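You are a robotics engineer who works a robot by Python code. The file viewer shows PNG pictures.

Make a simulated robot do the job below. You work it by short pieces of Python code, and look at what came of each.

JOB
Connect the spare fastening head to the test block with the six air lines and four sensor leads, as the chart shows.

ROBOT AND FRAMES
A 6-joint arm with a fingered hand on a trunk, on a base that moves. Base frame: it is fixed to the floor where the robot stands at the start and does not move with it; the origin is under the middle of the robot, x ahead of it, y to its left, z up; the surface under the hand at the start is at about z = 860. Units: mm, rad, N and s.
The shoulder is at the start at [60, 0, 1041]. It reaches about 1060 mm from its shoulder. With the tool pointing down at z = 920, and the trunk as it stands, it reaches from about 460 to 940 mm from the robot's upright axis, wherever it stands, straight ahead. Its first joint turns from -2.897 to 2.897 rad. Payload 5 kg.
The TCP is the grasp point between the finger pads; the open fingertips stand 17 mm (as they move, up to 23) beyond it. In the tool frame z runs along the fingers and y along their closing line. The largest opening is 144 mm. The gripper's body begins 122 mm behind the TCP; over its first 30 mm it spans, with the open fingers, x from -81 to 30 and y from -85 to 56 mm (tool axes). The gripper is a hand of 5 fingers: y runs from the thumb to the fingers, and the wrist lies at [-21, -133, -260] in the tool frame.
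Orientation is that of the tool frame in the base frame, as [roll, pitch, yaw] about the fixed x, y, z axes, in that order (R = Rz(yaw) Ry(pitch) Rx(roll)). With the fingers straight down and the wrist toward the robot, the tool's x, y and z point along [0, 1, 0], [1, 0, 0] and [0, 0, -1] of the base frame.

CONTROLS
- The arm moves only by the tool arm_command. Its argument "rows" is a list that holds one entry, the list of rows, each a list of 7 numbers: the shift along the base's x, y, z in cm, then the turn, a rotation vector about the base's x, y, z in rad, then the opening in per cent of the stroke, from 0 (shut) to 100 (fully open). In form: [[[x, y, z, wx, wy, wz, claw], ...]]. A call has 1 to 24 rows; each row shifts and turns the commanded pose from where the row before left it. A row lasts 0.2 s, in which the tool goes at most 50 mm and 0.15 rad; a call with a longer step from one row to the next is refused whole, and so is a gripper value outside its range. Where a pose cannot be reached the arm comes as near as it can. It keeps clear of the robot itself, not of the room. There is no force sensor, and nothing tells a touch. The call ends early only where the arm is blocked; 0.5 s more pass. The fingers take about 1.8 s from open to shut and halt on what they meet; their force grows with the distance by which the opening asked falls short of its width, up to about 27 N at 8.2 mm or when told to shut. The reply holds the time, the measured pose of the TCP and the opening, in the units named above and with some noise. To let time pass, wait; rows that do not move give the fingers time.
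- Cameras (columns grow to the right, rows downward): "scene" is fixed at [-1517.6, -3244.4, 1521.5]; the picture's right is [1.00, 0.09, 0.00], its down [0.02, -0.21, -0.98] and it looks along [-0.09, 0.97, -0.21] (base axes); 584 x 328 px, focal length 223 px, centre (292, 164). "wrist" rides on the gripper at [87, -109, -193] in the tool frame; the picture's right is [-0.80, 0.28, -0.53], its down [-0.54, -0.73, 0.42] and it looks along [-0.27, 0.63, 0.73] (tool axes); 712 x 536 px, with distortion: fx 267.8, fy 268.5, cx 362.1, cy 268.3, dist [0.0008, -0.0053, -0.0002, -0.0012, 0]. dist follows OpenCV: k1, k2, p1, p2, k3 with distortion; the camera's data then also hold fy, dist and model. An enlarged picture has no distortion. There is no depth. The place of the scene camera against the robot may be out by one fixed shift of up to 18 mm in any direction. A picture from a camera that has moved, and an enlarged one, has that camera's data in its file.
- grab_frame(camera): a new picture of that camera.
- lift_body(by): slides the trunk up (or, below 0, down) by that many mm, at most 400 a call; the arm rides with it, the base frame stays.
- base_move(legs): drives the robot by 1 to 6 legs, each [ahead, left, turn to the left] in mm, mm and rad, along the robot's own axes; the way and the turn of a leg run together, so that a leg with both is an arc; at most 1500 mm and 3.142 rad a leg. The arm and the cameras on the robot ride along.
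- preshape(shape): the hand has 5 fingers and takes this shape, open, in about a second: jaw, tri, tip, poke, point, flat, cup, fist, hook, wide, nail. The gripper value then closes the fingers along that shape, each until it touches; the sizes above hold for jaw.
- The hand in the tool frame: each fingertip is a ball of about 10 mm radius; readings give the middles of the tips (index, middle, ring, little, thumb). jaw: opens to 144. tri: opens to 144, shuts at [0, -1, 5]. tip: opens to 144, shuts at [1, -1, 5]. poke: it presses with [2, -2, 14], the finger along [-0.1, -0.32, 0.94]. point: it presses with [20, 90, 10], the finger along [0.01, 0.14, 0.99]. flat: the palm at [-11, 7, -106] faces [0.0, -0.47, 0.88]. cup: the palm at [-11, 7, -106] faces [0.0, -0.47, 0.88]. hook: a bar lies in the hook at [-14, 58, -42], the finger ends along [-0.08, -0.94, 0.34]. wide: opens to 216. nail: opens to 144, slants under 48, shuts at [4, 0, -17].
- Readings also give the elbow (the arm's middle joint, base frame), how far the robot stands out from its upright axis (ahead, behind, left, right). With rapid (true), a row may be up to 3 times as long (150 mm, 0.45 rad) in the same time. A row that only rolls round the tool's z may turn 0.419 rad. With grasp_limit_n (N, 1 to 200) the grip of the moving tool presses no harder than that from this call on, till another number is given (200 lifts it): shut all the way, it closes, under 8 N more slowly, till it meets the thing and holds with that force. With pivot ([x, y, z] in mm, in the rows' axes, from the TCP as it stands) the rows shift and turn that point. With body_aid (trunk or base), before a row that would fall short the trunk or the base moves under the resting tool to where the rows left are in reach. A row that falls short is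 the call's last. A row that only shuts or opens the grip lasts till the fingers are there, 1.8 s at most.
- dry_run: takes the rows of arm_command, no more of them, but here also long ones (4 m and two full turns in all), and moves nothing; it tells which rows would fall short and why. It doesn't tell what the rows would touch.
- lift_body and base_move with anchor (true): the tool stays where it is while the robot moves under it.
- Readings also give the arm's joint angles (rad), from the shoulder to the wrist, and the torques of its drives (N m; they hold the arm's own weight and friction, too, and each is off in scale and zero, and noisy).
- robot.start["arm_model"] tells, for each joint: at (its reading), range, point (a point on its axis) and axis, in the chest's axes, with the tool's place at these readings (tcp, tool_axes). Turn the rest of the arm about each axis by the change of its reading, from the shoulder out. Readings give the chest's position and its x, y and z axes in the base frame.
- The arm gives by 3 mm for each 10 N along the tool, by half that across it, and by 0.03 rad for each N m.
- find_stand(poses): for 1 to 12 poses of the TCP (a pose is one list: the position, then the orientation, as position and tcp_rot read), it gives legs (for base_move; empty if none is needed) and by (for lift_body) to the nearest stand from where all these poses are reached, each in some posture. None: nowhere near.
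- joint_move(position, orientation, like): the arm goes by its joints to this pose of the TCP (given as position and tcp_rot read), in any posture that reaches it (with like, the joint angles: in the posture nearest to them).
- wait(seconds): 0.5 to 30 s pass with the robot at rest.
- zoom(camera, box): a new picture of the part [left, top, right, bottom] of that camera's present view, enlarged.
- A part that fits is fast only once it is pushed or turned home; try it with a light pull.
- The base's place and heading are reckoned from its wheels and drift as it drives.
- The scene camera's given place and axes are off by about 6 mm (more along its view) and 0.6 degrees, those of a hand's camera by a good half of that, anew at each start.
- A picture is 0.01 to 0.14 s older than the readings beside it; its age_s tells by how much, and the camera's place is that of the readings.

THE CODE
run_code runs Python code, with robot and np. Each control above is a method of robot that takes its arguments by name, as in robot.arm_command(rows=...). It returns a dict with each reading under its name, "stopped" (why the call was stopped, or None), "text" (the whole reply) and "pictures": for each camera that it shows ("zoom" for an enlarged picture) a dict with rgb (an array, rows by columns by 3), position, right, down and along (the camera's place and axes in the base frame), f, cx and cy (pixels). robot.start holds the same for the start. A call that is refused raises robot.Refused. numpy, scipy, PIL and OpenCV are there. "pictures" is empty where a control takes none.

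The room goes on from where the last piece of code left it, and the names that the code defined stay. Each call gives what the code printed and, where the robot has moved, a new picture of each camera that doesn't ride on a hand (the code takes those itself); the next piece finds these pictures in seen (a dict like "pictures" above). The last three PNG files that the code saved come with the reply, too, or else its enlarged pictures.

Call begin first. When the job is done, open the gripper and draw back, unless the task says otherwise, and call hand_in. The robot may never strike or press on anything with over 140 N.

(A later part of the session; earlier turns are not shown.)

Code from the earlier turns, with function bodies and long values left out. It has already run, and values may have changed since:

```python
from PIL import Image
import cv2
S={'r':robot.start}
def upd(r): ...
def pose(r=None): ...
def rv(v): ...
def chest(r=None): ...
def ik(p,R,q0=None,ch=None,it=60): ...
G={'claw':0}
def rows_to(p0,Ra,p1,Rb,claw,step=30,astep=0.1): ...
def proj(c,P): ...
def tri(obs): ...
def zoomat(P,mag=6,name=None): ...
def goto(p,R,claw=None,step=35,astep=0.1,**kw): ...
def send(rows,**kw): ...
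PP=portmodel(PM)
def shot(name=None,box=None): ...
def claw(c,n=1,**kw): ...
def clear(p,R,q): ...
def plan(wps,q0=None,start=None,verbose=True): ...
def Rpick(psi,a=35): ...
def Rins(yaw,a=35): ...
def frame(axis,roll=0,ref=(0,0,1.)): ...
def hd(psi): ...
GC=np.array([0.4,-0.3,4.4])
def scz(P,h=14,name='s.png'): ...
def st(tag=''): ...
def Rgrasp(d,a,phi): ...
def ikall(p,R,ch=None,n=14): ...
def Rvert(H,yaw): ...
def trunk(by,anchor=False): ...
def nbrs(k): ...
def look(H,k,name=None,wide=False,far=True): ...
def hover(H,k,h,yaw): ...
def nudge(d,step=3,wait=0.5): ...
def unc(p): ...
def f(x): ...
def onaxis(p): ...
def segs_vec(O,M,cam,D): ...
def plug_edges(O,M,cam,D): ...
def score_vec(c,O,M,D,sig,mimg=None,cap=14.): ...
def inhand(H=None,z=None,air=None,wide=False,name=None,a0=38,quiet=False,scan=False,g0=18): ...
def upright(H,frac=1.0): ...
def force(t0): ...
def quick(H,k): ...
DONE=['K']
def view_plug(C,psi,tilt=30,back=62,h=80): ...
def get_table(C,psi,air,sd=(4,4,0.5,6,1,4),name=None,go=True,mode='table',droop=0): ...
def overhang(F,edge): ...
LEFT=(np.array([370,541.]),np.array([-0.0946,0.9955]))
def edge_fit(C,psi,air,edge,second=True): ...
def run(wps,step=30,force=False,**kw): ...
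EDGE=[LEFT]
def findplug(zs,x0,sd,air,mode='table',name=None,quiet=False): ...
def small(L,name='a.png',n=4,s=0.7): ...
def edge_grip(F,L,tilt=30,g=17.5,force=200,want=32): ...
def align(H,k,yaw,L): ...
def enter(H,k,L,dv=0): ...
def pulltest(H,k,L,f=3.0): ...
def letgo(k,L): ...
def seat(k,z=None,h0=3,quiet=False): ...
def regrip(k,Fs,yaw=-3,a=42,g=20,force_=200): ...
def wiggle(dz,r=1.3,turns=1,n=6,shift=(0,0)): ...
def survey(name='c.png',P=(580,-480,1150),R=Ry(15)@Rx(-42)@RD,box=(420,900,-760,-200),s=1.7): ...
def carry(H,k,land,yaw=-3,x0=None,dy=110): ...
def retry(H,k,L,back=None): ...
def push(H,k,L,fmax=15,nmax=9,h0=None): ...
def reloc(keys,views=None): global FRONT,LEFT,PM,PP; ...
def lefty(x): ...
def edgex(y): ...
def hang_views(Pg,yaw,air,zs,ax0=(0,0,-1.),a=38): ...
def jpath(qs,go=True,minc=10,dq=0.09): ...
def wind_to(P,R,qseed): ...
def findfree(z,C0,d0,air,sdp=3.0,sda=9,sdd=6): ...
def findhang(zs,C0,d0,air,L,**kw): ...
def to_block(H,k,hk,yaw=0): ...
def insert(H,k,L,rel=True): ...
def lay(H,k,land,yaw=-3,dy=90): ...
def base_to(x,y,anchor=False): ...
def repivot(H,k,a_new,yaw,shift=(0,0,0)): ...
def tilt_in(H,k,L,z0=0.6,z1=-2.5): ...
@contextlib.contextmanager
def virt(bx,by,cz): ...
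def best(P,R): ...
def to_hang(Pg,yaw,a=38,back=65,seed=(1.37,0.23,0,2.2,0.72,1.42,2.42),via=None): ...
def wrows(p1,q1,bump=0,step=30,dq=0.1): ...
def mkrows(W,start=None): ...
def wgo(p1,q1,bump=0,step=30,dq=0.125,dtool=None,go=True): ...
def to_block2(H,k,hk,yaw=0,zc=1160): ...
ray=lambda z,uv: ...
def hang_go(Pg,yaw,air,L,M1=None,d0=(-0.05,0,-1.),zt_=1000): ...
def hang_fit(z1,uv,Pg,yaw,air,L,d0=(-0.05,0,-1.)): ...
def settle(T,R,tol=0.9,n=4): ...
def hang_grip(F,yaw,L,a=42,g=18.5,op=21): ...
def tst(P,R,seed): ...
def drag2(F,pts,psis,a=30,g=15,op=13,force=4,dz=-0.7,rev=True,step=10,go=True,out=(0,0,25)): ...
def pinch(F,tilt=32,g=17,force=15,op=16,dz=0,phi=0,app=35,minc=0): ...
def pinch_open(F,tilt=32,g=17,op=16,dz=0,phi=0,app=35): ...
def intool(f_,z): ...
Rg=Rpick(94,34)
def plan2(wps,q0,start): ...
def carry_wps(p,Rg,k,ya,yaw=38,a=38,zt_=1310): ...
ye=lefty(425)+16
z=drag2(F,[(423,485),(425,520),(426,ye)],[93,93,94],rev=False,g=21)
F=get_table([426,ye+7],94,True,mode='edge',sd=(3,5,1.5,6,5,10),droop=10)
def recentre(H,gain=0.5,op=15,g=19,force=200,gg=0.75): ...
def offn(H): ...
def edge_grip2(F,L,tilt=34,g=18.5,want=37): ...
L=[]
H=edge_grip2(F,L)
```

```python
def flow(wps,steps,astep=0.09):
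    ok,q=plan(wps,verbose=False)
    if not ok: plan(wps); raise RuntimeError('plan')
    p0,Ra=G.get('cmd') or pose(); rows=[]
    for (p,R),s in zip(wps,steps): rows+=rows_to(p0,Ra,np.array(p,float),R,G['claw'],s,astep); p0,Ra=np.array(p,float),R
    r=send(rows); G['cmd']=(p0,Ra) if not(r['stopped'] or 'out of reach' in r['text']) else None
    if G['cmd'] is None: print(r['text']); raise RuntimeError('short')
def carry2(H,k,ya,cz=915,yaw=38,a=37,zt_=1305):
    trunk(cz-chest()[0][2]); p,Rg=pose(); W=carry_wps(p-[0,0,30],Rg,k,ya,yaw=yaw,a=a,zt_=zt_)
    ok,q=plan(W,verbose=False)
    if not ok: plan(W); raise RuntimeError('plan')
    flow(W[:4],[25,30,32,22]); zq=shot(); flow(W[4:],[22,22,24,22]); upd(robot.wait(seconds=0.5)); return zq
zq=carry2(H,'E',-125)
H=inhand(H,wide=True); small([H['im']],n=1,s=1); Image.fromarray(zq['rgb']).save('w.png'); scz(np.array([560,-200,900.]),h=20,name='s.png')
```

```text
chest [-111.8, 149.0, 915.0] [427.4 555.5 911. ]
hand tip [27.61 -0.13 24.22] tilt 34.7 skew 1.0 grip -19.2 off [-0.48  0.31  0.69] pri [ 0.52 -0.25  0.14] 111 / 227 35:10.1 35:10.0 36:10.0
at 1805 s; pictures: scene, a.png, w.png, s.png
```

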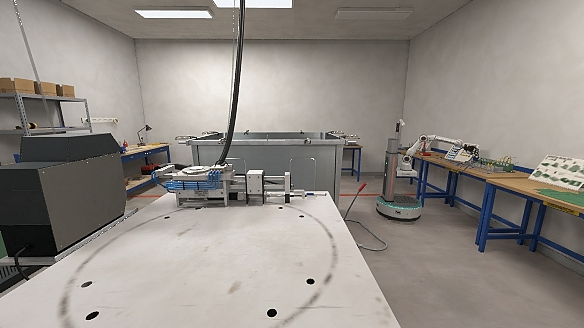

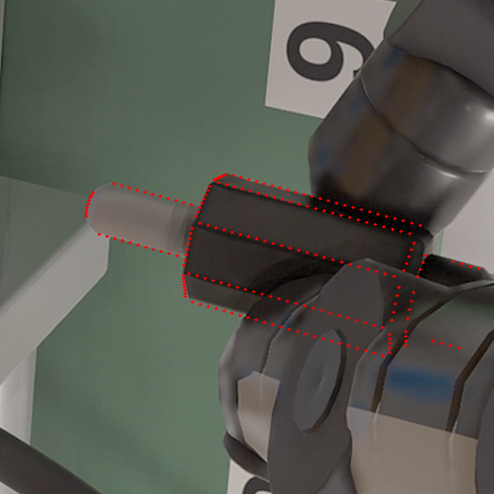

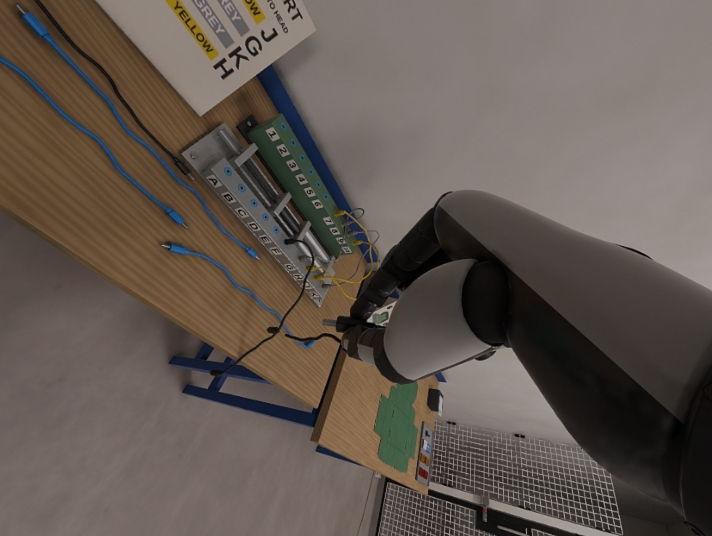

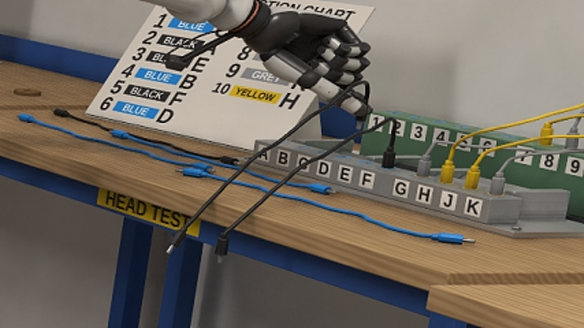

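```python
def insert2(H,k,L,fmax=16):
    H=enter(H,k,L)
    for it in range(5):
        if H['e'][2]<-1.3: break
        fz=force(H['t0'])[2]
        if fz<2.5: t0=H['t0']; nudge([0,0,-1.5],step=1.5); H=look(H,k,far=False); H['t0']=t0; L.append(H['im']); continue
        H=retry(H,k,L)
    else: print('NOT ENTERED'); return H,False
    Fs=push(H,k,L,fmax=fmax,nmax=11)
    if Fs['h']>0.8: print('NOT HOME'); return H,False
    if force(H['t0'])[2]<13: wiggle(1.2,r=0.6); print('last',force(H['t0']))
    pulltest(H,k,[],f=2.5); letgo(k,[]); Fs=seat(k,h0=0); L.append(Fs['im'])
    return H,Fs['h']<0.9
def align2(H,k,yaw,L):
    R=Rvert(H,yaw); T=PP[k]+[0,0,-13]-R@H['tip']; c=clear(T,R,ik(T,R)[0]); print(c[:2]); assert c[0][0]>2
    hover(H,k,12,yaw); H=look(H,k,wide=True,far=False)
    if np.hypot(*H['d'][:2])>np.radians(4.5): hover(H,k,9,yaw); H=look(H,k,far=False)
    for it in range(4):
        e=H['e']
        nudge([-e[0],-e[1],max(0,3.0-e[2])],wait=0); nudge([0,0,min(0,3.0-e[2])]); H=look(H,k,far=(it==0)); e=H['e']
        if abs(e@H['l'])<0.8 and abs(e@H['v'])<1.5: break
    L.append(H['im']); return H
L=[]; H=align2(H,'E',38,L); H,ok=insert2(H,'E',L); print(ok); small(L,n=3,s=0.9)
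```

```text
[(6.0, 'head', 'idxmid'), (74.0, 'table', 'idxmid')]
hand tip [26.4  -2.83 24.04] tilt 36.5 skew -3.4 grip -18.6 off [ 0.29 -0.06 -0.4 ] pri [-0.1  -1.25 -0.9 ] 101 / 227 36:11.4 36:11.3 36:11.2
rings [('E', np.float64(1.0))] dx [0.74 0.07 0.12] [-0.01  0.08 -0.01] res 0.10342674744583881
tip-port [-1.34 -0.74 14.82] depth -0.91 lat -1.23 lean [-2.54 -3.88]
hand tip [24.82 -0.9  26.86] tilt 40.4 skew -0.9 grip -19.0 off [-0.27  0.46  0.32] pri [ 0.76 -0.3  -0.71] 129 / 227 40:9.6 41:9.6 41:9.5
rings [('E', np.float64(1.0))] dx [ 0.7  -0.68  0.24] [ 0.08  0.08 -0.  ] res 0.09917518802744381
tip-port [ 3.4  -0.02 10.8 ] depth 3.12 lat 1.34 lean [ 4.19 -1.55]
hand tip [26.05 -2.66 25.17] tilt 36.2 skew -3.7 grip -18.9 off [-0.43  0.32  0.62] pri [ 0.53 -1.37 -0.08] 108 / 229 36:8.7 36:8.7 36:8.5
rings [('E', np.float64(0.85)), ('A', np.float64(0.79)), ('B', np.float64(0.82)), ('C', np.float64(0.83))] dx [-0.34 -0.95 -1.46] [ 0.08 -0.03 -0.07] res 0.36066500340931323
tip-port [-3.01  0.34  3.16] depth -2.89 lat -0.88 lean [-0.73 -0.01]
hand tip [28.09 -7.72 19.94] tilt 23.0 skew -13.8 grip -17.2 off [-1.36 -0.45  2.91] pri [-0.75 -0.82  0.07] 51 / 245 23:1.2 23:1.2 23:1.2
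rings [('E', np.float64(0.85))] dx [-0.2  -0.33  0.03] [ 0.04 -0.02  0.01] res 0.060860346413790865
tip-port [-6.46  0.75  3.77] depth -6.22 lat -1.90 lean [-16.58   3.58]
hand tip [25.64 -6.24 27.12] tilt 23.2 skew -12.5 grip -17.4 off [-4.13  0.41  9.84] pri [ 0.68 -0.34  0.12] 44 / 245 23:0.9 23:0.9 21:0.3
rings [('E', np.float64(0.86))] dx [-0.81 -0.72  0.01] [ 0.07 -0.08  0.03] res 0.12946008682519614
tip-port [ 6.19 -4.47  0.67] depth 7.48 lat -1.55 lean [-15.56   4.4 ]
hand tip [25.49 -7.92 26.77] tilt 21.4 skew -14.1 grip -17.2 off [-4.26 -0.45 10.55] pri [-0.76 -0.97 -0.58] 56 / 245 21:1.3 21:1.2 21:1.2
rings [('E', np.float64(0.85)), ('D', np.float64(0.64))] dx [-0.69 -0.15  0.09] [ 0.03 -0.07  0.  ] res 0.23725757036394304
tip-port [-2.68  0.01  3.03] depth -2.44 lat -1.11 lean [-17.84   4.55]
free [ 717.6 -186.7  950.5] 0.2 [2.9 6.6 5.7] [-0.1 -7.   4.5] [ -1.19 -29.49 -17.62   0.95  -0.59   0.36]
in [ 720.7 -187.7  944.5] 0.2 [2.9 6.6 5.7] [-0.1 -7.   4.5] [ -1.4  -29.64 -17.59   0.94  -0.56   0.39]
F [ 0.35 -0.41 -0.16]
hand tip [25.67 -7.11 26.31] tilt 28.5 skew -13.0 grip -18.1 off [-3.38 -0.03  6.21] pri [-0.06 -0.57  0.04] 27 / 229 29:-0.0 29:-0.0 29:-0.0
rings [('E', np.float64(0.79)), ('D', np.float64(0.67))] dx [-0.03 -1.15 -0.11] [ 0.1   0.   -0.02] res 0.46214368858604715
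tip-port [-0.11  0.1  -2.96] depth -0.14 lat 0.05 lean [-12.67   0.14]
gap 8.1 lean [ 1.01 -7.65] s 2.5 F [ 1.36 -0.67 -0.49] z 939.1 tips [2.9, 6.6, 5.7] [-0.1, -7.0, 4.5]
gap 5.3 lean [-2.94  7.61] s 3.2 F [ 0.44 -0.02 -0.31] z 937.9 tips [2.9, 6.6, 5.7] [-0.1, -7.0, 4.5]
gap 5.4 lean [0.3  5.01] s 3.5 F [-0.02 -0.2  -0.09] z 933.4 tips [2.9, 6.6, 5.7] [-0.1, -7.0, 4.5]
gap 2.2 lean [3.23 4.78] s 3.3 F [ 0.76 -0.38 -0.21] z 929.1 tips [2.9, 6.6, 5.7] [-0.1, -7.0, 4.5]
gap -1.1 lean [0.97 3.27] s 3.4 F [ 0.7  -0.69  0.24] z 925.6 tips [2.9, 6.6, 5.7] [-0.1, -7.0, 4.5]
gap -1.2 lean [1.07 5.08] s 3.6 F [ 2.39 -0.96  4.88] z 925.8 tips [2.9, 6.6, 5.7] [-0.1, -7.0, 4.5]
gap -1.0 lean [0.91 1.96] s 3.5 F [ 2.2  -0.66  8.79] z 925.6 tips [2.9, 6.6, 5.7] [-0.5, -7.1, 4.3]
gap -1.0 lean [0.64 2.12] s 4.0 F [ 3.13 -1.42 12.61] z 924.4 tips [2.9, 6.6, 5.7] [-0.5, -7.1, 4.3]
last [ 3.83 -2.03 13.9 ]
pull 925.0:5.3 925.3:2.6 925.5:0.7 927.7:-0.2 928.2:-0.3
seat E gap -1.2 xy [-0.08 -0.09] lean [-4.01  0.62] s 1.9
True
at 1851 s; pictures: scene, a.png
```

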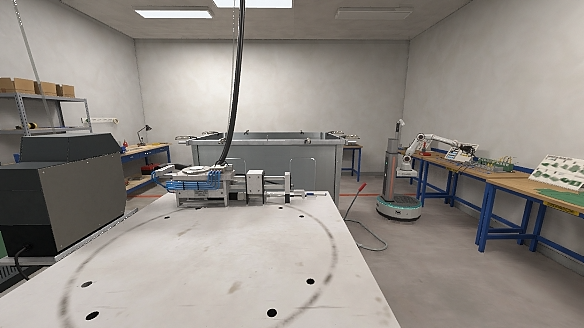

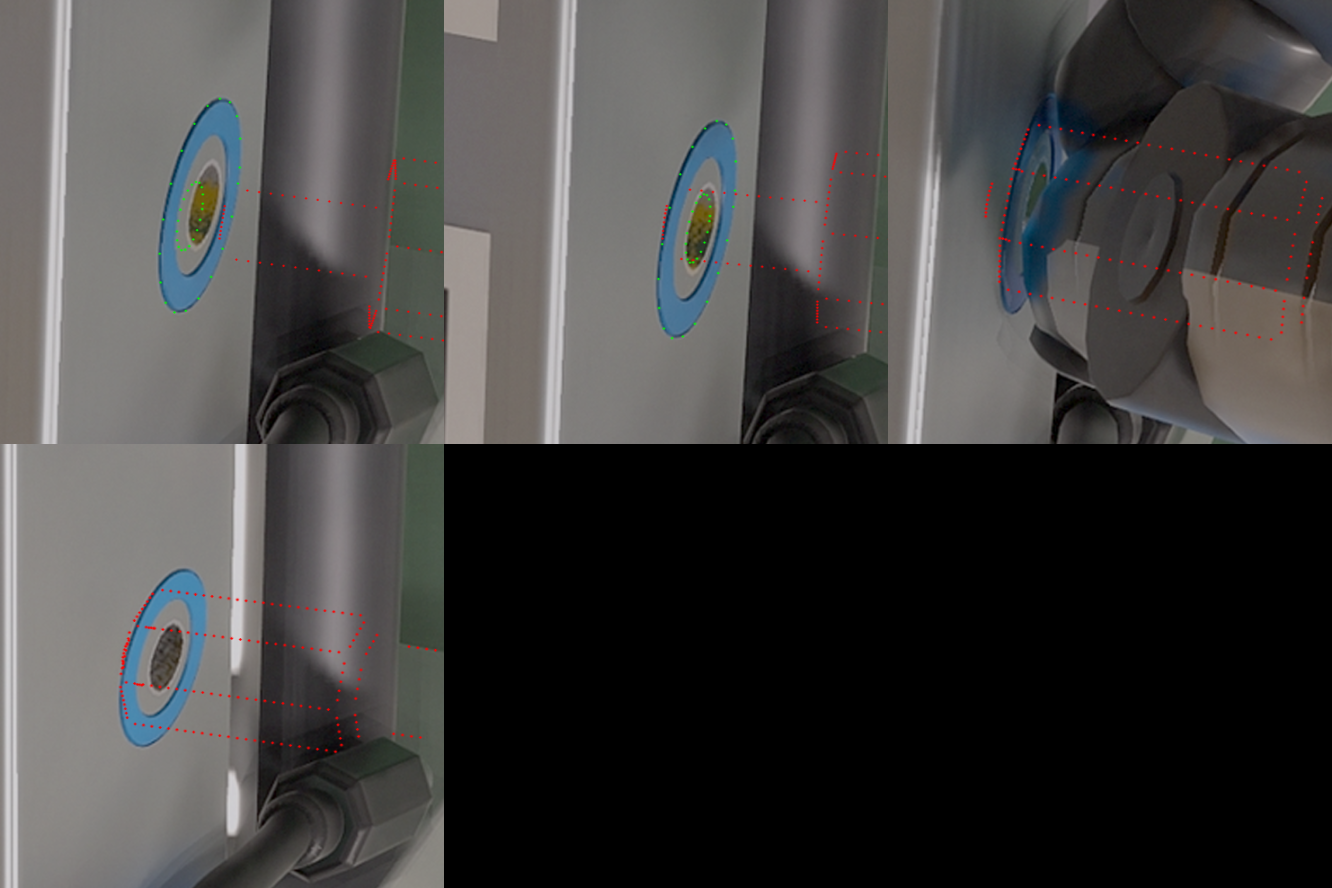

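```python
DONE.remove('E'); print(DONE)
shot('w.png'); z1=zoomat(PP['E']+[10,-25,8],3.5,name='a.png'); scz(np.array([600,-220,880.]),h=16,name='s.png')
```

```text
['K', 'J', 'H', '10', 'G', '9', '8', '7', 'F']
at 1851 s; pictures: w.png, a.png, s.png
```

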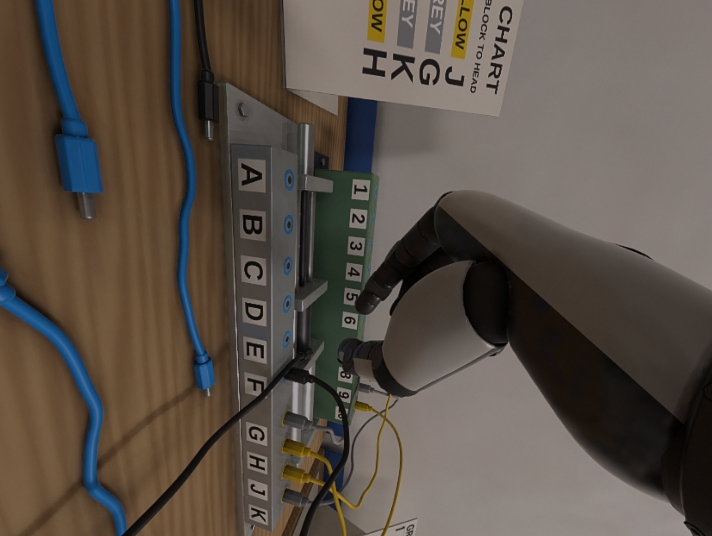

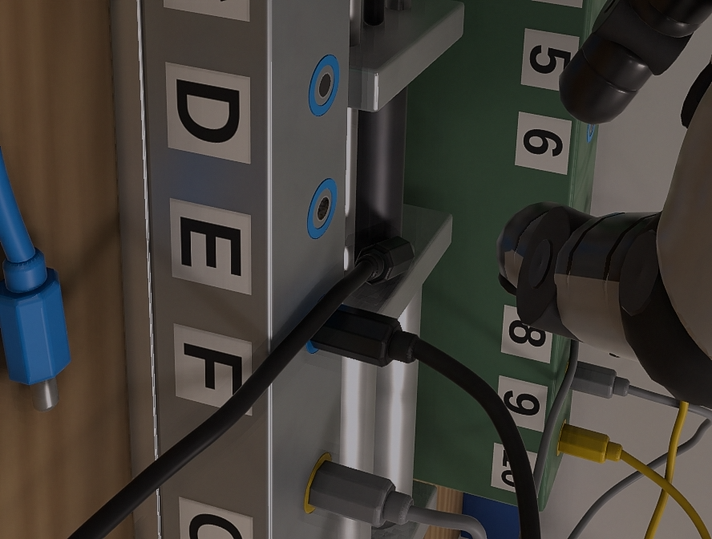

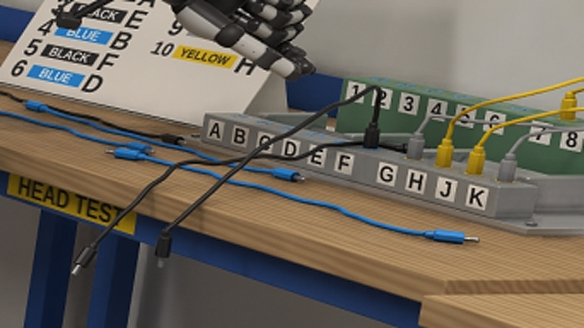

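```python
p,R=G['cmd']; run([(p+[-30,20,90],R),(np.array([480,-130,1080.]),Rins(10,65))]); upd(robot.wait(seconds=0.5))
zA=zoomat([400,-260,780],2.5,name='a.png')
run([(np.array([430,-250,1000.]),Rins(10,55))]); upd(robot.wait(seconds=0.5)); zB=zoomat([400,-260,780],2.0,name='b.png'); print(np.array(S['r']['joint angles']))
```

```text
[ 0.71 -0.04  0.    1.8   0.19  0.66 -1.5 ]
at 1858 s; pictures: scene, a.png, b.png
```

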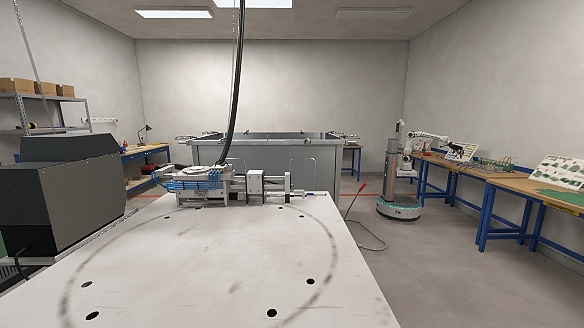

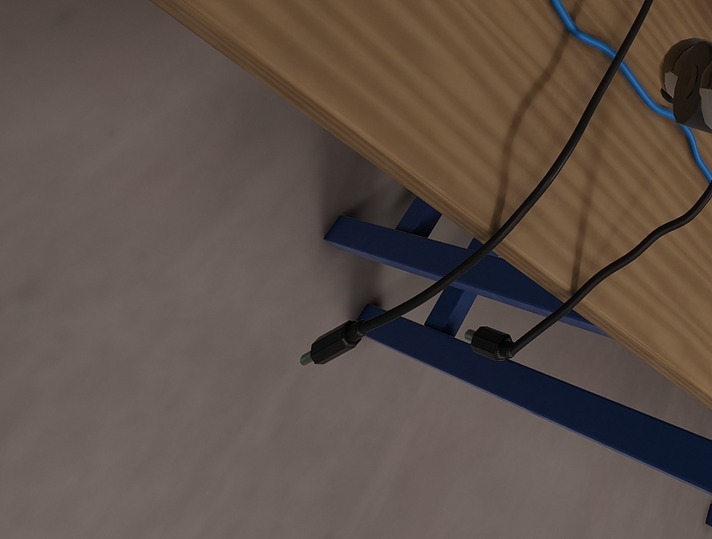

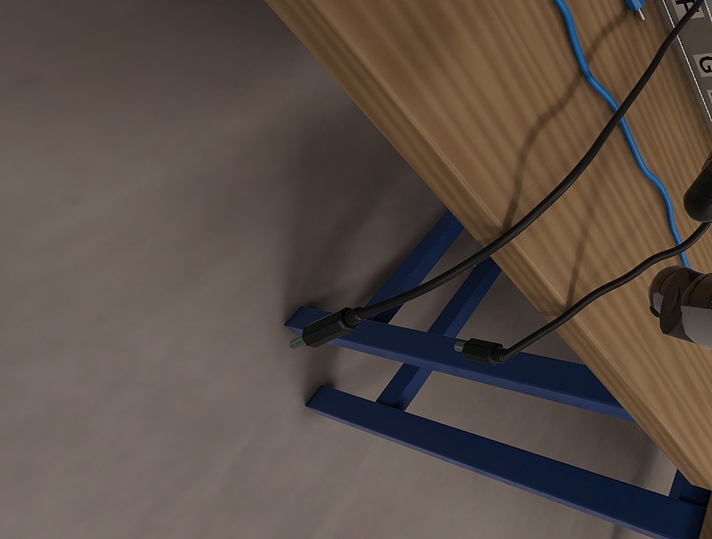

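```python
tipE,e1=tri([(zA,(303,361)),(zB,(291,345))]); bootE,e2=tri([(zA,(364,327)),(zB,(364,313))]); print(tipE,e1,bootE,e2,np.linalg.norm(tipE-bootE))
tipF,e1=tri([(zA,(466,335)),(zB,(455,345))]); bootF,e2=tri([(zA,(516,349)),(zB,(508,353))]); print(tipF,e1,bootF,e2,np.linalg.norm(tipF-bootF))
dE=(tipE-bootE)/np.linalg.norm(tipE-bootE); CE=tipE-28*dE; print(CE,dE,edgex(CE[1]))
def Rhang(d,yaw,a):
    w=np.cross([0,0,-1.],d)+1e-9; return rv(w/np.linalg.norm(w)*np.arcsin(np.linalg.norm(w)))@Rins(yaw,a)
for yaw in (45,60,75,90):
    for a in (40,50):
        R=Rhang(dE,yaw,a); print(yaw,a,[(np.round(q[[0,1,3,4,5,6]],2).tolist(),clear(CE,R,q)[0]) for q in ikall(CE,R,n=12)])
```

```text
[ 355.19 -276.74  755.87] [0.21167791464901736, 0.21167791464898625] [ 379.95 -272.45  796.42] [0.8702494470487904, 0.8702494470485314] 47.704833049098326
[ 406.99 -346.33  789.86] [0.1899739713808902, 0.18997397138061622] [ 409.82 -348.02  837.11] [0.4116181090942885, 0.4116181090943595] 47.36529136021855
[ 369.73 -274.23  779.67] [-0.52 -0.09 -0.85] 441.23377062562736
45 40 [([0.83, 0.24, 1.92, -2.43, -0.75, 0.98], (2.0, 'table', 'litPIP')), ([0.83, 0.24, 1.92, 0.32, 0.75, -2.55], (2.0, 'table', 'litPIP'))]
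45 50 [([0.8, 0.33, 1.77, 0.1, 0.95, -2.33], (-7.0, 'table', 'litPIP')), ([0.8, 0.33, 1.77, -2.54, -0.95, 1.31], (-7.0, 'table', 'litPIP'))]
60 40 [([0.9, 0.35, 1.76, 0.27, 1.11, -2.87], (7.0, 'table', 'litPIP')), ([0.9, 0.35, 1.76, -2.27, -1.11, 0.87], (7.0, 'table', 'litPIP'))]
60 50 [([0.86, 0.44, 1.61, 0.07, 1.27, -2.67], (-4.0, 'table', 'litPIP')), ([0.86, 0.44, 1.61, -2.37, -1.27, 1.17], (-4.0, 'table', 'litPIP'))]
75 40 [([0.94, 0.49, 1.55, -2.16, -1.48, 0.86], (12.0, 'table', 'litPIP'))]
75 50 [([0.89, 0.57, 1.41, -0.05, 1.62, -2.97], (-1.0, 'table', 'litPIP')), ([0.89, 0.57, 1.41, -2.23, -1.62, 1.13], (-1.0, 'table', 'litPIP'))]
90 40 [([0.96, 0.67, 1.3, -0.07, 1.87, 2.88], (17.0, 'table', 'litPIP')), ([0.96, 0.67, 1.3, -2.02, -1.87, 0.93], (17.0, 'table', 'litPIP'))]
90 50 [([0.9, 0.74, 1.16, -2.06, -2.0, 1.17], (4.0, 'table', 'litPIP'))]
at 1858 s; pictures: none, as the robot has not moved
```

```python
def dpth(H):
    a=np.radians(H['tilt']); return float(H['off']@[np.sin(a),0,-np.cos(a)])
def held(H=None):
    r=S['r']; gap=r['fingertips'][0][1]-r['fingertips'][4][1]
    if gap<23.5 or (H is not None and H['s']<3.0): raise RuntimeError('plug lost or unclear: gap %.1f s %.1f'%(gap,-1 if H is None else H['s']))
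if '_look0' not in globals(): _look0=look
def look(H,k,name=None,wide=False,far=True):
    held(); H=_look0(H,k,name=name,wide=wide,far=far); print('   dp %.1f s %.1f'%(dpth(H),H['s'])); held(); return H
DP=1.7
def recentre(H,gain=0.6,op=15,g=19,force=200,gg=0.75):
    p,R=pose(); Rc=G['cmd'][1]; a=np.radians(H['tilt']); dv=gain*(dpth(H)-DP)*np.array([np.sin(a),0,-np.cos(a)])-H['M'][:,2]*np.clip(g-abs(H['g']),-5,5)*gg
    claw(op,grasp_limit_n=force); T=p+R@dv; goto(G['cmd'][0]+R@dv,Rc,step=2); upd(robot.wait(seconds=0.5)); settle(T,Rc,tol=0.7); claw(0,n=2); st('shut')
    held(); H=inhand(air=H['air'],a0=H['tilt'],g0=g); print('   dp %.1f'%dpth(H)); return H
def finish_grip(H,L,g=18.5):
    for i in range(5):
        if abs(dpth(H)-DP)<1.2 and abs(abs(H['g'])-g)<2.3: break
        H=recentre(H,0.6,force=5,g=g); L.append(H['im'])
    else: raise RuntimeError('not centred')
    claw(0,n=2,grasp_limit_n=200); st('full'); held(); H=inhand(H); print('   dp %.1f'%dpth(H)); L.append(H['im']); return H
def edge_grip2(F,L,tilt=34,g=18.5,want=37):
    g1=min(g,F['oh']-14.5); T,R=pinch_open(F,tilt=tilt,g=g1,dz=0.3,app=25); claw(0,n=2,grasp_limit_n=5); st('shut'); held()
    if F['oh']<want-2: goto(G['cmd'][0]+(want-F['oh'])*F['ax']+[0,0,-1.2],R,step=3); upd(robot.wait(seconds=0.5))
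    H=inhand(air=F['air'],a0=tilt+F['droop'],g0=g1); L.append(H['im']); print('   dp %.1f'%dpth(H))
    return finish_grip(H,L,g)
def hang_grip(F,yaw,L,a=42,g=18.5,op=21):
    d=F['M'][:,2]; R=Rhang(d,yaw,a)
    y=F['M'].T@R[:,1]; an=(np.degrees(np.arctan2(y[1],y[0]))+22.5)%45-22.5; R=rv(d*np.radians(-np.clip(an,-12,12)))@R
    back=np.cross(R[:,1],d); back*=-np.sign(back@R[:,2]); T=F['O']-g*d-R@GC+0.5*back
    c=clear(T,R,ik(T,R)[0])[0]; print('an %.0f'%an,c); assert c[0]>=2
    claw(op,grasp_limit_n=5); run([(T+back*45,R),(T+back*22,R)],step=15)
    ok,q=plan([(T,R)],verbose=False); assert ok
    goto(T+back*2,R,step=6); upd(robot.wait(seconds=0.5)); settle(T,R); claw(0,n=2); st('shut'); held()
    H=inhand(air=F['air'],a0=a,g0=g); L.append(H['im']); print('   dp %.1f'%dpth(H)); return finish_grip(H,L,g)
R=Rhang(dE,70,38); pre=CE-60*R[:,2]-30*R[:,0]; top=np.r_[pre[:2],980.]; qn,e=ik(top,R,[0.95,0.4,0,1.5,-2.1,-1.6,0.9]); print(pre,qn,e)
W=wgo(top,qn,bump=40,go=False,dtool=np.array([0,0,1.])); print([w[0].round(0).tolist() for w in W[::4]])
```

```text
[ 377.8  -258.28  844.33] [ 0.91  0.29  0.    1.34 -2.05 -1.8   1.26] 0.000713832301198027
wgo 23 (139.0, 'table', 'idxmid') j2 -0.27 [ 0.09 -0.63 -0.77] [ 0.2  -0.84 -0.5 ] [ 0.43 -0.83 -0.36] [ 0.63 -0.62 -0.47] [ 0.51 -0.35 -0.78]
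[[426.0, -250.0, 1007.0], [417.0, -251.0, 1023.0], [409.0, -253.0, 1031.0], [400.0, -254.0, 1029.0], [391.0, -256.0, 1015.0], [382.0, -258.0, 993.0]]
at 1858 s; pictures: none, as the robot has not moved
```

```python
wgo(top,qn,bump=40); goto(top,R); run([(pre,R)]); upd(robot.wait(seconds=0.7))
def hang_fit2(C0,d0,yaw,air,L,wide=True):
    za=zoomat(C0,6); f_=findfree(za,C0,np.array(d0),air,sdp=3.5 if wide else 2,sda=10,sdd=7); C0=f_['C']; d0=f_['M'][:,2]; print('first',C0,d0,'%.1f'%f_['s'])
    if f_['s']<6: L.append(f_['im']); raise RuntimeError('poor fit')
    R2=Rhang(d0,yaw+16,40); run([(C0-55*R2[:,2]-34*R2[:,0],R2)]); upd(robot.wait(seconds=0.7)); zb=zoomat(C0,6)
    Fs=[f_,findfree(zb,C0,d0,air)]
    for f in Fs: print('view',f['C'],f['M'][:,2],'s %.1f'%f['s']); L.append(f['im'])
    C,e=tri([(f['z'],proj(f['z'],f['C'])) for f in Fs]); w=np.array([max(f['s'],1)**2 for f in Fs]); w/=w.sum()
    Cm=sum(wi*(f['C']+3.5*(f['z']['position']-f['C'])/np.linalg.norm(f['z']['position']-f['C'])) for wi,f in zip(w,Fs)); d=sum(wi*f['M'][:,2] for wi,f in zip(w,Fs)); d/=np.linalg.norm(d)
    Cf=0.5*C+0.5*Cm; print('tri',C,np.array(e),'size',Cm,'final',Cf,d); assert min(f['s'] for f in Fs)>5 and np.linalg.norm(C-Cm)<8
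    return dict(C=Cf,O=Cf+14*d,M=frame(d,0,Fs[int(w.argmax())]['M'][:,1]),air=air)
L=[]; Fh=hang_fit2(CE,dE,74,True,L); small(L,n=2,s=1)
```

```text
wgo 23 (139.0, 'table', 'idxmid') j2 -0.27
[ 0.63 -0.24  0.    2.15 -0.14  0.02 -1.04] [ 0.91  0.29  0.    1.34 -2.05 -1.8   1.26] 
time_s: 1859.4
position: [413.5, -250.9, 1028.7]
tcp_rot: [2.987, 1.044, 1.622]
width: 26.3
shape: tip
fingertips: [[0.7, 22.0, 6.0], [-12.7, -4.9, -67.2], [-34.9, -9.7, -78.4], [-52.3, -12.1, -88.1], [-0.3, -24.8, 4.5]]
joint angles: [0.628, -0.237, 0.0, 2.152, -0.14, 0.017, -1.045]
joint torques: [-1.01, -13.89, 0.81, -17.93, 0.07, -2.99, 0.33]
elbow: [-86.3, 173.0, 1265.5]
out of reach, approached as far as the arm can: row 7 (row 7: the arm can't take that pose from this posture; short by 3.0 mm and 0.052 rad)
joints allow a turn about the tool's z of: [3.316, -2.094]
trunk travel left (down, up): [-323.0, 267.0]
robot x, y, heading: [-117.9, 148.9, -0.016]
stands out: [583.0, 319.0, 319.0, 418.0]
chest position: [-111.4, 147.4, 914.0]
chest axes: [[0.9999, -0.0152, -0.0003], [0.0152, 0.9999, 0.0001], [0.0003, -0.0001, 1.0]]
Traceback (most recent call last):
  File "code183", line 1, in <module>
    wgo(top,qn,bump=40); goto(top,R); run([(pre,R)]); upd(robot.wait(seconds=0.7))
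    ~~~^^^^^^^^^^^^^^^^
  File "code130", line 8, in wgo
    if G['cmd'] is None or np.abs(q-W[-1][2]).max()>0.15: print(r['text']); raise RuntimeError('path')
                                                                            ^^^^^^^^^^^^^^^^^^^^^^^^^^
RuntimeError: path
at 1859 s; pictures: scene
```

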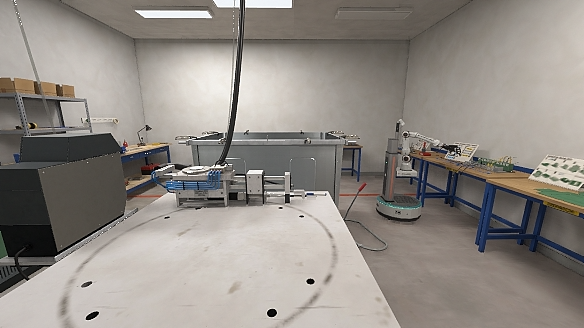

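```python
q=np.array(S['r']['joint angles']); p=pose()[0]
wgo(p+[5,0,0],[0,0,0,0,q[4],-0.45,q[6]])
wgo(top,qn,bump=40); goto(top,R); run([(pre,R)]); upd(robot.wait(seconds=0.7))
def hang_fit2(C0,d0,yaw,air,L,wide=True):
    za=zoomat(C0,6); f_=findfree(za,C0,np.array(d0),air,sdp=3.5 if wide else 2,sda=10,sdd=7); C0=f_['C']; d0=f_['M'][:,2]; print('first',C0,d0,'%.1f'%f_['s'])
    if f_['s']<6: L.append(f_['im']); raise RuntimeError('poor fit')
    R2=Rhang(d0,yaw+16,40); run([(C0-55*R2[:,2]-34*R2[:,0],R2)]); upd(robot.wait(seconds=0.7)); zb=zoomat(C0,6)
    Fs=[f_,findfree(zb,C0,d0,air)]
    for f in Fs: print('view',f['C'],f['M'][:,2],'s %.1f'%f['s']); L.append(f['im'])
    C,e=tri([(f['z'],proj(f['z'],f['C'])) for f in Fs]); w=np.array([max(f['s'],1)**2 for f in Fs]); w/=w.sum()
    Cm=sum(wi*(f['C']+3.5*(f['z']['position']-f['C'])/np.linalg.norm(f['z']['position']-f['C'])) for wi,f in zip(w,Fs)); d=sum(wi*f['M'][:,2] for wi,f in zip(w,Fs)); d/=np.linalg.norm(d)
    Cf=0.5*C+0.5*Cm; print('tri',C,np.array(e),'size',Cm,'final',Cf,d); assert min(f['s'] for f in Fs)>5 and np.linalg.norm(C-Cm)<8
    return dict(C=Cf,O=Cf+14*d,M=frame(d,0,Fs[int(w.argmax())]['M'][:,1]),air=air)
L=[]; Fh=hang_fit2(CE,dE,74,True,L); small(L,n=2,s=1)
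```

```text
wgo 4 (160.0, 'table', 'idxmid') j2 -0.25
[ 0.66 -0.24  0.    2.32 -0.14 -0.45 -1.04] [ 0.66 -0.24  0.    2.32 -0.14 -0.45 -1.04] 
wgo 19 (139.0, 'table', 'idxmid') j2 -0.24
[ 0.92  0.29  0.    1.35 -2.05 -1.8   1.25] [ 0.91  0.29  0.    1.34 -2.05 -1.8   1.26] 
first [ 373.08 -277.79  766.85] [-0.54 -0.1  -0.84] 16.5
view [ 373.08 -277.79  766.85] [-0.54 -0.1  -0.84] s 16.5
view [ 372.83 -276.18  768.27] [-0.54 -0.12 -0.84] s 13.9
tri [ 370.73 -277.68  771.19] [0.56 0.56] size [ 371.19 -277.65  770.34] final [ 370.96 -277.67  770.77] [-0.54 -0.11 -0.84]
at 1870 s; pictures: scene, a.png
```

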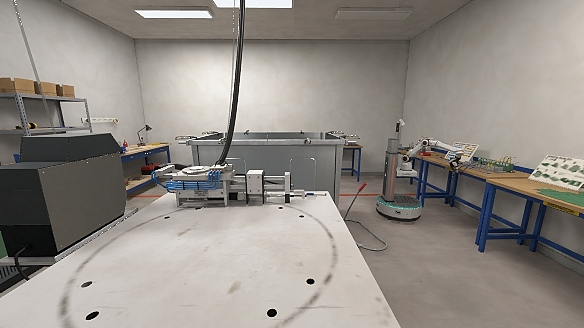

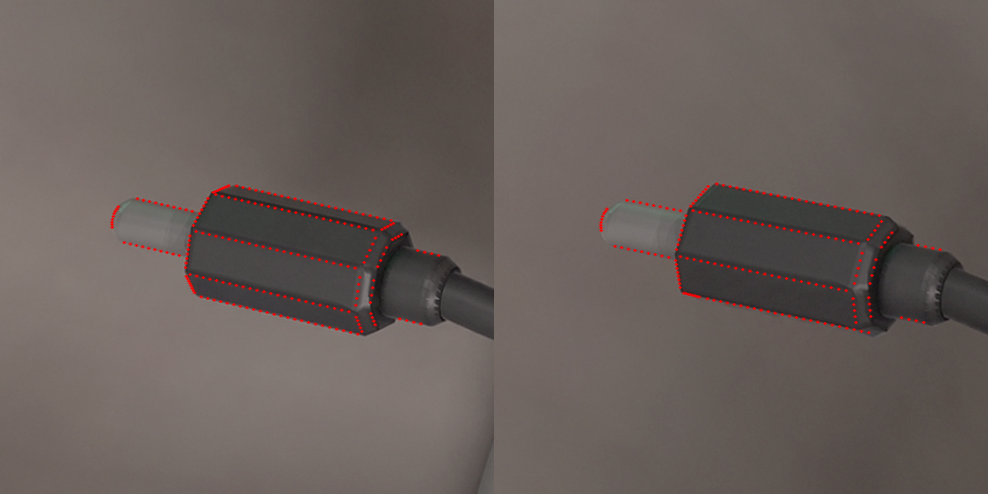

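```python
L=[]; H=hang_grip(Fh,80,L,a=43,g=18.5); small(L,n=3,s=0.9)
```

```text
an -11 (2.0, 'table', 'litPIP')
settle 1 [-0.28 -0.3  -0.28  0.08  0.03  0.1 ]
shut [ 372.1 -275.5  778.5] 5.5 [ 0.7 13.1  5.6] [  0.  -17.6   5.3] [ -1.41 -25.67 -13.94   1.17  -0.03   0.25]
hand tip [22.47 -1.26 25.69] tilt 47.1 skew 0.8 grip -15.7 off [ 1.76  0.18 -1.64] pri [0.31 0.14 0.22] 128 / 225 46:8.4 46:8.4 46:8.3
   dp 2.4
settle 3 [-0.15 -0.02  0.5   0.08  0.03  0.1 ]
shut [ 372.6 -275.1  780.9] 9.5 [ 0.6 14.1  5.9] [  0.2 -16.2   4.6] [ -1.39 -25.6  -14.06   1.2   -0.05   0.27]
hand tip [24.67 -0.57 27.64] tilt 45.4 skew -0.7 grip -18.8 off [ 1.1   0.49 -1.08] pri [ 0.81 -0.06  0.44] 127 / 216 44:8.7 44:8.7 44:8.7
   dp 1.5
full [ 372.6 -275.   780.9] 8.3 [ 0.8 12.2  6. ] [  0.5 -14.8   4. ] [ -1.42 -25.52 -14.1    1.22  -0.01   0.24]
hand tip [24.53 -1.2  26.72] tilt 46.4 skew -1.3 grip -18.0 off [ 1.68  0.41 -1.59] pri [0.68 0.2  0.24] 121 / 216 46:8.7 46:8.7 45:8.6
   dp 2.3
at 1886 s; pictures: scene, a.png
```

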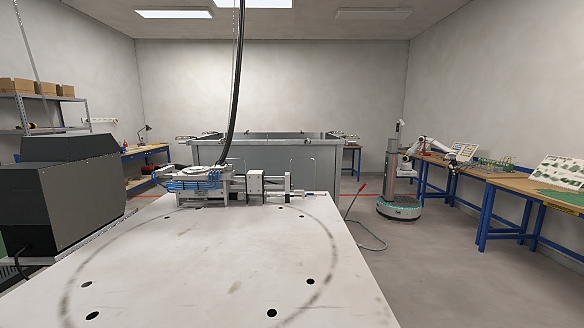

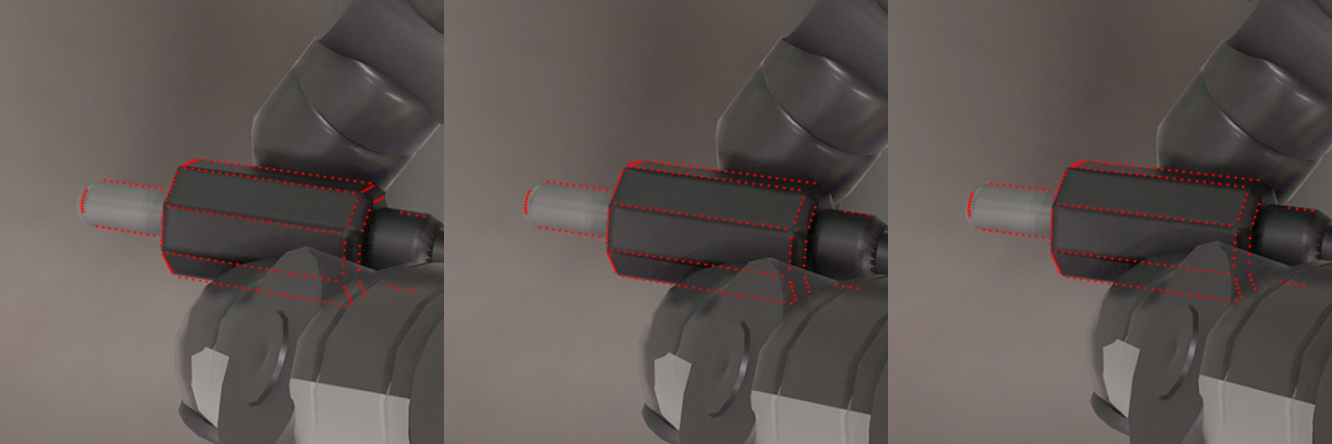

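```python
p,R=G['cmd']; dt=H['M'][:,2]; print(np.array(S['r']['joint angles']))
def simw(stages,q0):
    old=S['r']; q=np.array(q0)
    try:
        for p1,w in stages:
            S['r']=dict(old); S['r']['joint angles']=list(q); W=wrows(p1,np.r_[0,0,0,0,w],0,30,0.125); q=W[-1][2]
            print(len(W),min(clear(*w_)[0] for w_ in W),'j2 %.2f'%min(w_[2][1] for w_ in W),'pin',W[len(W)//2][1]@dt,W[-1][1]@dt,'ytool',W[-1][1][:,1])
    finally: S['r']=old
    return q
p1=p+[-12,0,170]; q1,e=ik(p1,R); print(q1,e)
P4=np.array([455,-40,1120.]); R4=Rpick(100,-10); q4,e=ik(P4,R4,[0.4,-0.1,0,1.6,-0.4,1,-0.8]); print(q4,e)
st_=[((430,-230,1050),(-1.2,-0.4,0.0)),((450,-170,1090),(-1.2,0.35,0.0)),(P4,q4[4:])]
simw(st_,q1)
st_=[((440,-230,1050),(-0.9,-0.4,-0.4)),((460,-170,1090),(-0.9,0.35,-0.4)),(P4,q4[4:])]
simw(st_,q1)
```

```text
[ 0.9   0.46  0.    1.58 -2.27 -1.36  0.97]
[ 0.91  0.34  0.    1.33 -2.13 -1.81  1.31] 0.010920251425402198
[ 0.45 -0.06  0.    1.45 -0.11  1.35 -1.11] 0.00201164243954409
12 (125.0, 'table', 'idxmid') j2 -0.28 pin [ 0.16 -0.18 -0.97] [ 0.23 -0.37 -0.9 ] ytool [0.89 0.46 0.06]
7 (193.0, 'table', 'idxmid') j2 -0.32 pin [ 0.19 -0.31 -0.93] [ 0.16 -0.24 -0.96] ytool [0.98 0.14 0.16]
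9 (229.0, 'table', 'thIP') j2 -0.29 pin [ 0.02  0.14 -0.99] [-0.12  0.54 -0.83] ytool [ 0.98  0.17 -0.  ]
14 (125.0, 'table', 'idxmid') j2 -0.26 pin [ 0.23 -0.24 -0.94] [ 0.23 -0.47 -0.85] ytool [0.88 0.47 0.  ]
7 (187.0, 'table', 'idxmid') j2 -0.29 pin [ 0.15 -0.37 -0.92] [ 0.09 -0.27 -0.96] ytool [0.98 0.21 0.06]
8 (232.0, 'table', 'thIP') j2 -0.26 pin [-0.03  0.21 -0.98] [-0.12  0.54 -0.83] ytool [ 0.98  0.17 -0.  ]
at 1886 s; pictures: none, as the robot has not moved
```

```python
run([(p+[-12,0,80],R),(p1,R)],step=20)
for P_,w in [((430,-230,1050),(-1.2,-0.4,0.0)),((450,-170,1090),(-1.2,0.35,0.0)),(P4,q4[4:])]: wgo(P_,np.r_[0,0,0,0,w]); held()
flow([(np.array([455,90,1120.]),Rpick(98,5)),(np.array([455,260,1080.]),Rpick(95,20))],[20,22])
H=inhand(H,wide=True); print(dpth(H)); small([H['im']],n=1,s=1); scz(np.array([560,0,930.]),h=24,name='s.png'); shot('w.png')
```

```text
wgo 12 (124.0, 'table', 'idxmid') j2 -0.28
[ 0.73 -0.27  0.    2.21 -1.2  -0.39 -0.  ] [ 0.73 -0.28  0.    2.21 -1.2  -0.4   0.  ] 
wgo 6 (194.0, 'table', 'idxmid') j2 -0.31
[ 0.36 -0.3   0.    2.07 -1.2   0.35  0.  ] [ 0.37 -0.29  0.    2.06 -1.2   0.35  0.  ] 
wgo 9 (229.0, 'table', 'thIP') j2 -0.29
[ 0.45 -0.06  0.    1.45 -0.1   1.34 -1.11] [ 0.45 -0.06  0.    1.45 -0.11  1.35 -1.11] 
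hand tip [26.57 -1.59 25.1 ] tilt 41.2 skew -1.9 grip -18.4 off [ 0.66  0.64 -0.73] pri [ 1.06  0.27 -0.65] 146 / 227 41:11.8 41:11.8 39:11.7
0.9840208252497836
at 1901 s; pictures: scene, a.png, s.png, w.png
```

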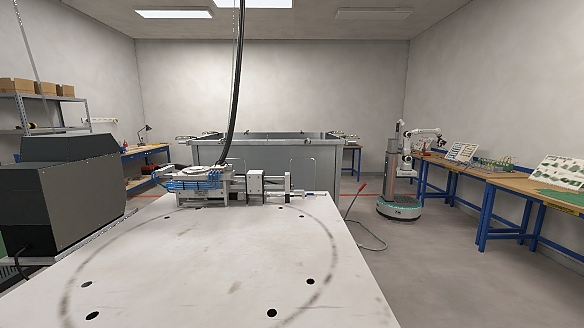

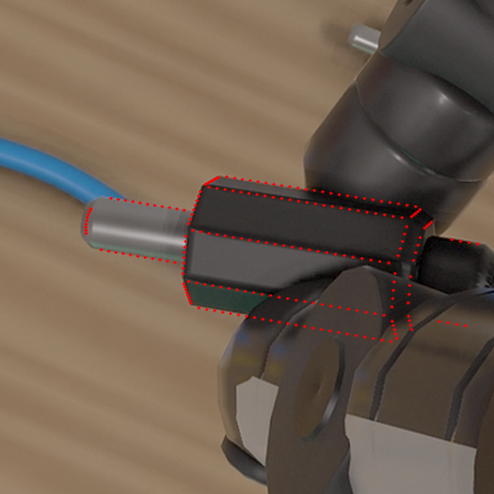

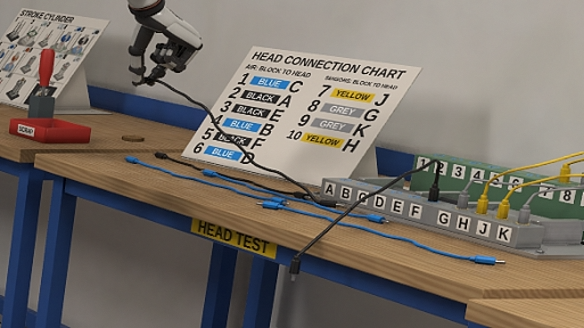

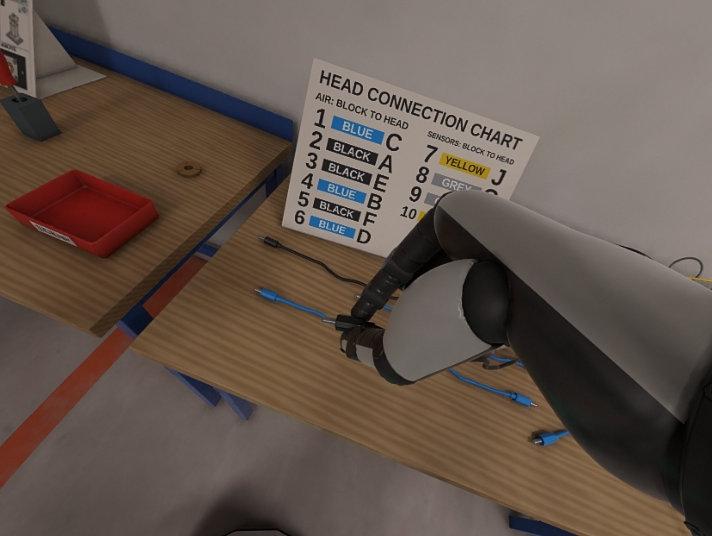

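```python
Rs=Rpick(94,31); x=440; O_=np.array([x,lefty(x)+37,859.5]); T=O_-Rs@H['O']; print(T,Rs@H['M'][:,2])
flow([(np.array([450,440,1000.]),Rpick(94,28)),(T+[0,-4,45],Rs)],[20,16]); trunk(872-chest()[0][2],True); goto(T+[0,0,3],Rs,step=7); upd(robot.wait(seconds=0.5)); held()
claw(17); goto(G['cmd'][0]+[0,-8,28],Rs,step=8)
F=get_table(O_-14*hd(94),94,True,mode='edge',sd=(4,5,1.5,8,5,12),droop=10,name='a.png'); scz(np.array([560,200,900.]),h=24,name='s.png')
```

```text
[442.64 558.54 864.82] [-0.1   0.98 -0.18]
chest [-111.9, 148.4, 873.1] [442.8 554.8 910.5]
plug C [438.76 564.78 858.27] psi 108.6 droop 11.8 roll 12 s 16.7 oh 36.1 154 / 216
at 1914 s; pictures: scene, a.png, s.png
```

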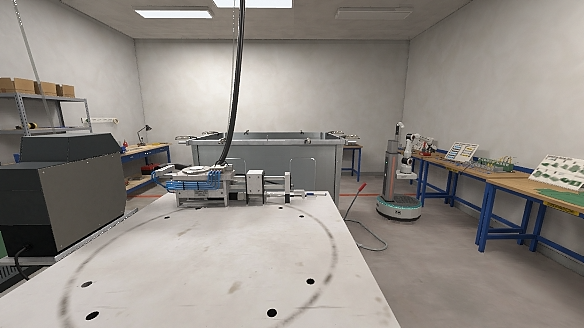

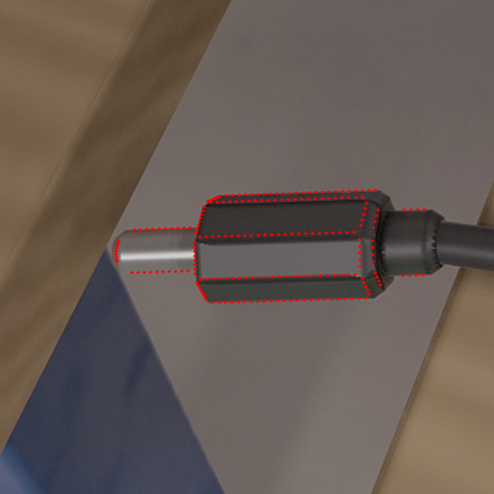

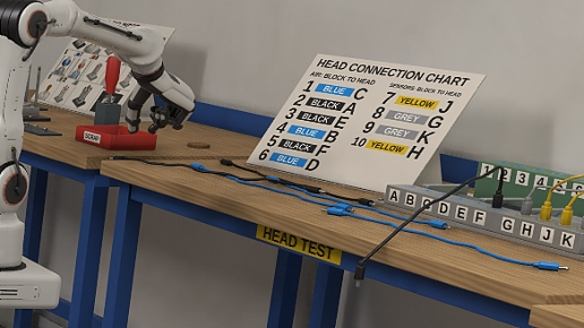

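```python
def edge_grip2(F,L,tilt=34,g=18.5,want=37):
    d=F['M'][:,2]; R=Rgrasp(d,tilt+F['droop'],0); y=F['M'].T@R[:,1]; an=(np.degrees(np.arctan2(y[1],y[0]))+22.5)%45-22.5; phi=-float(np.clip(an,-8,8))
    g1=min(g,F['oh']-14.5)
    for tl in (tilt,tilt-2,tilt-4,tilt-6):
        R=Rgrasp(d,tl+F['droop'],phi); T=F['O']-g1*d-R@GC; c=clear(T,R,ik(T,R)[0])[0]
        if c[0]>=3: break
    print('an %.0f phi %.0f tilt %.0f'%(an,phi,tl),c)
    T,R=pinch_open(F,tilt=tl,g=g1,dz=0.3,phi=phi,app=25); claw(0,n=2,grasp_limit_n=5); st('shut'); held()
    if F['oh']<want-2: goto(G['cmd'][0]+(want-F['oh'])*F['ax']+[0,0,-1.2],R,step=3); upd(robot.wait(seconds=0.5))
    H=inhand(air=F['air'],a0=tl+F['droop'],g0=g1); L.append(H['im']); print('   dp %.1f'%dpth(H))
    return finish_grip(H,L,g)
DP=2.0
F=get_table(F['C'],F['psi'],True,mode='edge',sd=(2,2,1.5,3,4,8),droop=12)
L=[]; H=edge_grip2(F,L); small(L,n=3,s=0.9)
```

```text
plug C [438.95 565.83 857.93] psi 108.5 droop 12.1 roll 12 s 15.8 oh 37.1 151 / 214
an -12 phi 8 tilt 34 (3.0, 'table', 'ringPIP')
settle 2 [ 1.11 -0.32 -0.03 -0.46  0.48  0.09]
at [443.  558.9 862.5] 22.5 [ 0.4 20.9  5.1] [  0.3 -22.6   4. ] [ -1.33 -22.49 -16.57   0.86  -1.06   0.04]
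shut [443.  558.8 862.5] 10.4 [ 0.9 16.5  4.8] [  0.2 -14.7   4.6] [ -1.18 -22.59 -16.59   0.86  -1.07   0.05]
hand tip [24.13  1.86 26.84] tilt 43.2 skew 0.2 grip -18.2 off [ 0.01  0.47 -0.01] pri [ 0.78 -0.14 -0.71] 118 / 225 43:13.0 43:13.0 44:12.8
   dp 0.0
settle 3 [ 0.23  0.99  0.22 -0.46  0.48  0.09]
shut [443.2 559.3 861.7] 8.6 [ 0.5 15.1  6.8] [ -0.2 -16.3   3.9] [ -1.37 -22.76 -16.75   0.83  -1.07   0.08]
hand tip [24.35 -0.33 24.43] tilt 45.4 skew -0.7 grip -16.4 off [ 2.73  0.22 -2.69] pri [ 0.36  0.88 -1.09] 131 / 225 45:12.1 45:12.1 43:12.0
   dp 3.8
settle 3 [-0.4   0.71  0.32 -0.46  0.48  0.09]
shut [443.8 558.3 862.8] 8.6 [ 0.9 14.5  6.3] [  0.  -15.4   3.9] [ -0.95 -22.7  -16.71   0.87  -1.1    0.03]
hand tip [26.21 -0.06 25.98] tilt 44.7 skew -0.8 grip -18.8 off [ 2.33  0.44 -2.34] pri [ 0.73  0.76 -1.  ] 128 / 225 44:13.1 44:13.1 43:12.9
   dp 3.3
settle 1 [ 0.01 -0.28  0.28 -0.46  0.48  0.09]
shut [443.8 558.4 863.7] 11.1 [ 0.9 14.6  6.1] [ -0.1 -16.6   4.1] [ -1.08 -22.71 -16.68   0.86  -1.07   0.07]
hand tip [24.94 -1.83 26.78] tilt 45.0 skew -2.4 grip -18.5 off [ 1.44  0.15 -1.43] pri [ 0.24 -0.09 -0.85] 148 / 225 45:13.7 44:13.6 45:13.6
   dp 2.0
full [443.8 558.4 863.7] 9.8 [ 0.3 14.1  5.1] [ -0.3 -16.1   4.1] [ -1.3  -22.83 -16.75   0.87  -1.11   0.04]
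hand tip [25.17 -1.65 25.83] tilt 45.3 skew -2.6 grip -18.6 off [ 2.1   0.43 -2.06] pri [ 0.71 -0.83 -0.65] 136 / 225 45:13.1 44:13.1 43:12.9
   dp 2.9
at 1946 s; pictures: scene, a.png
```

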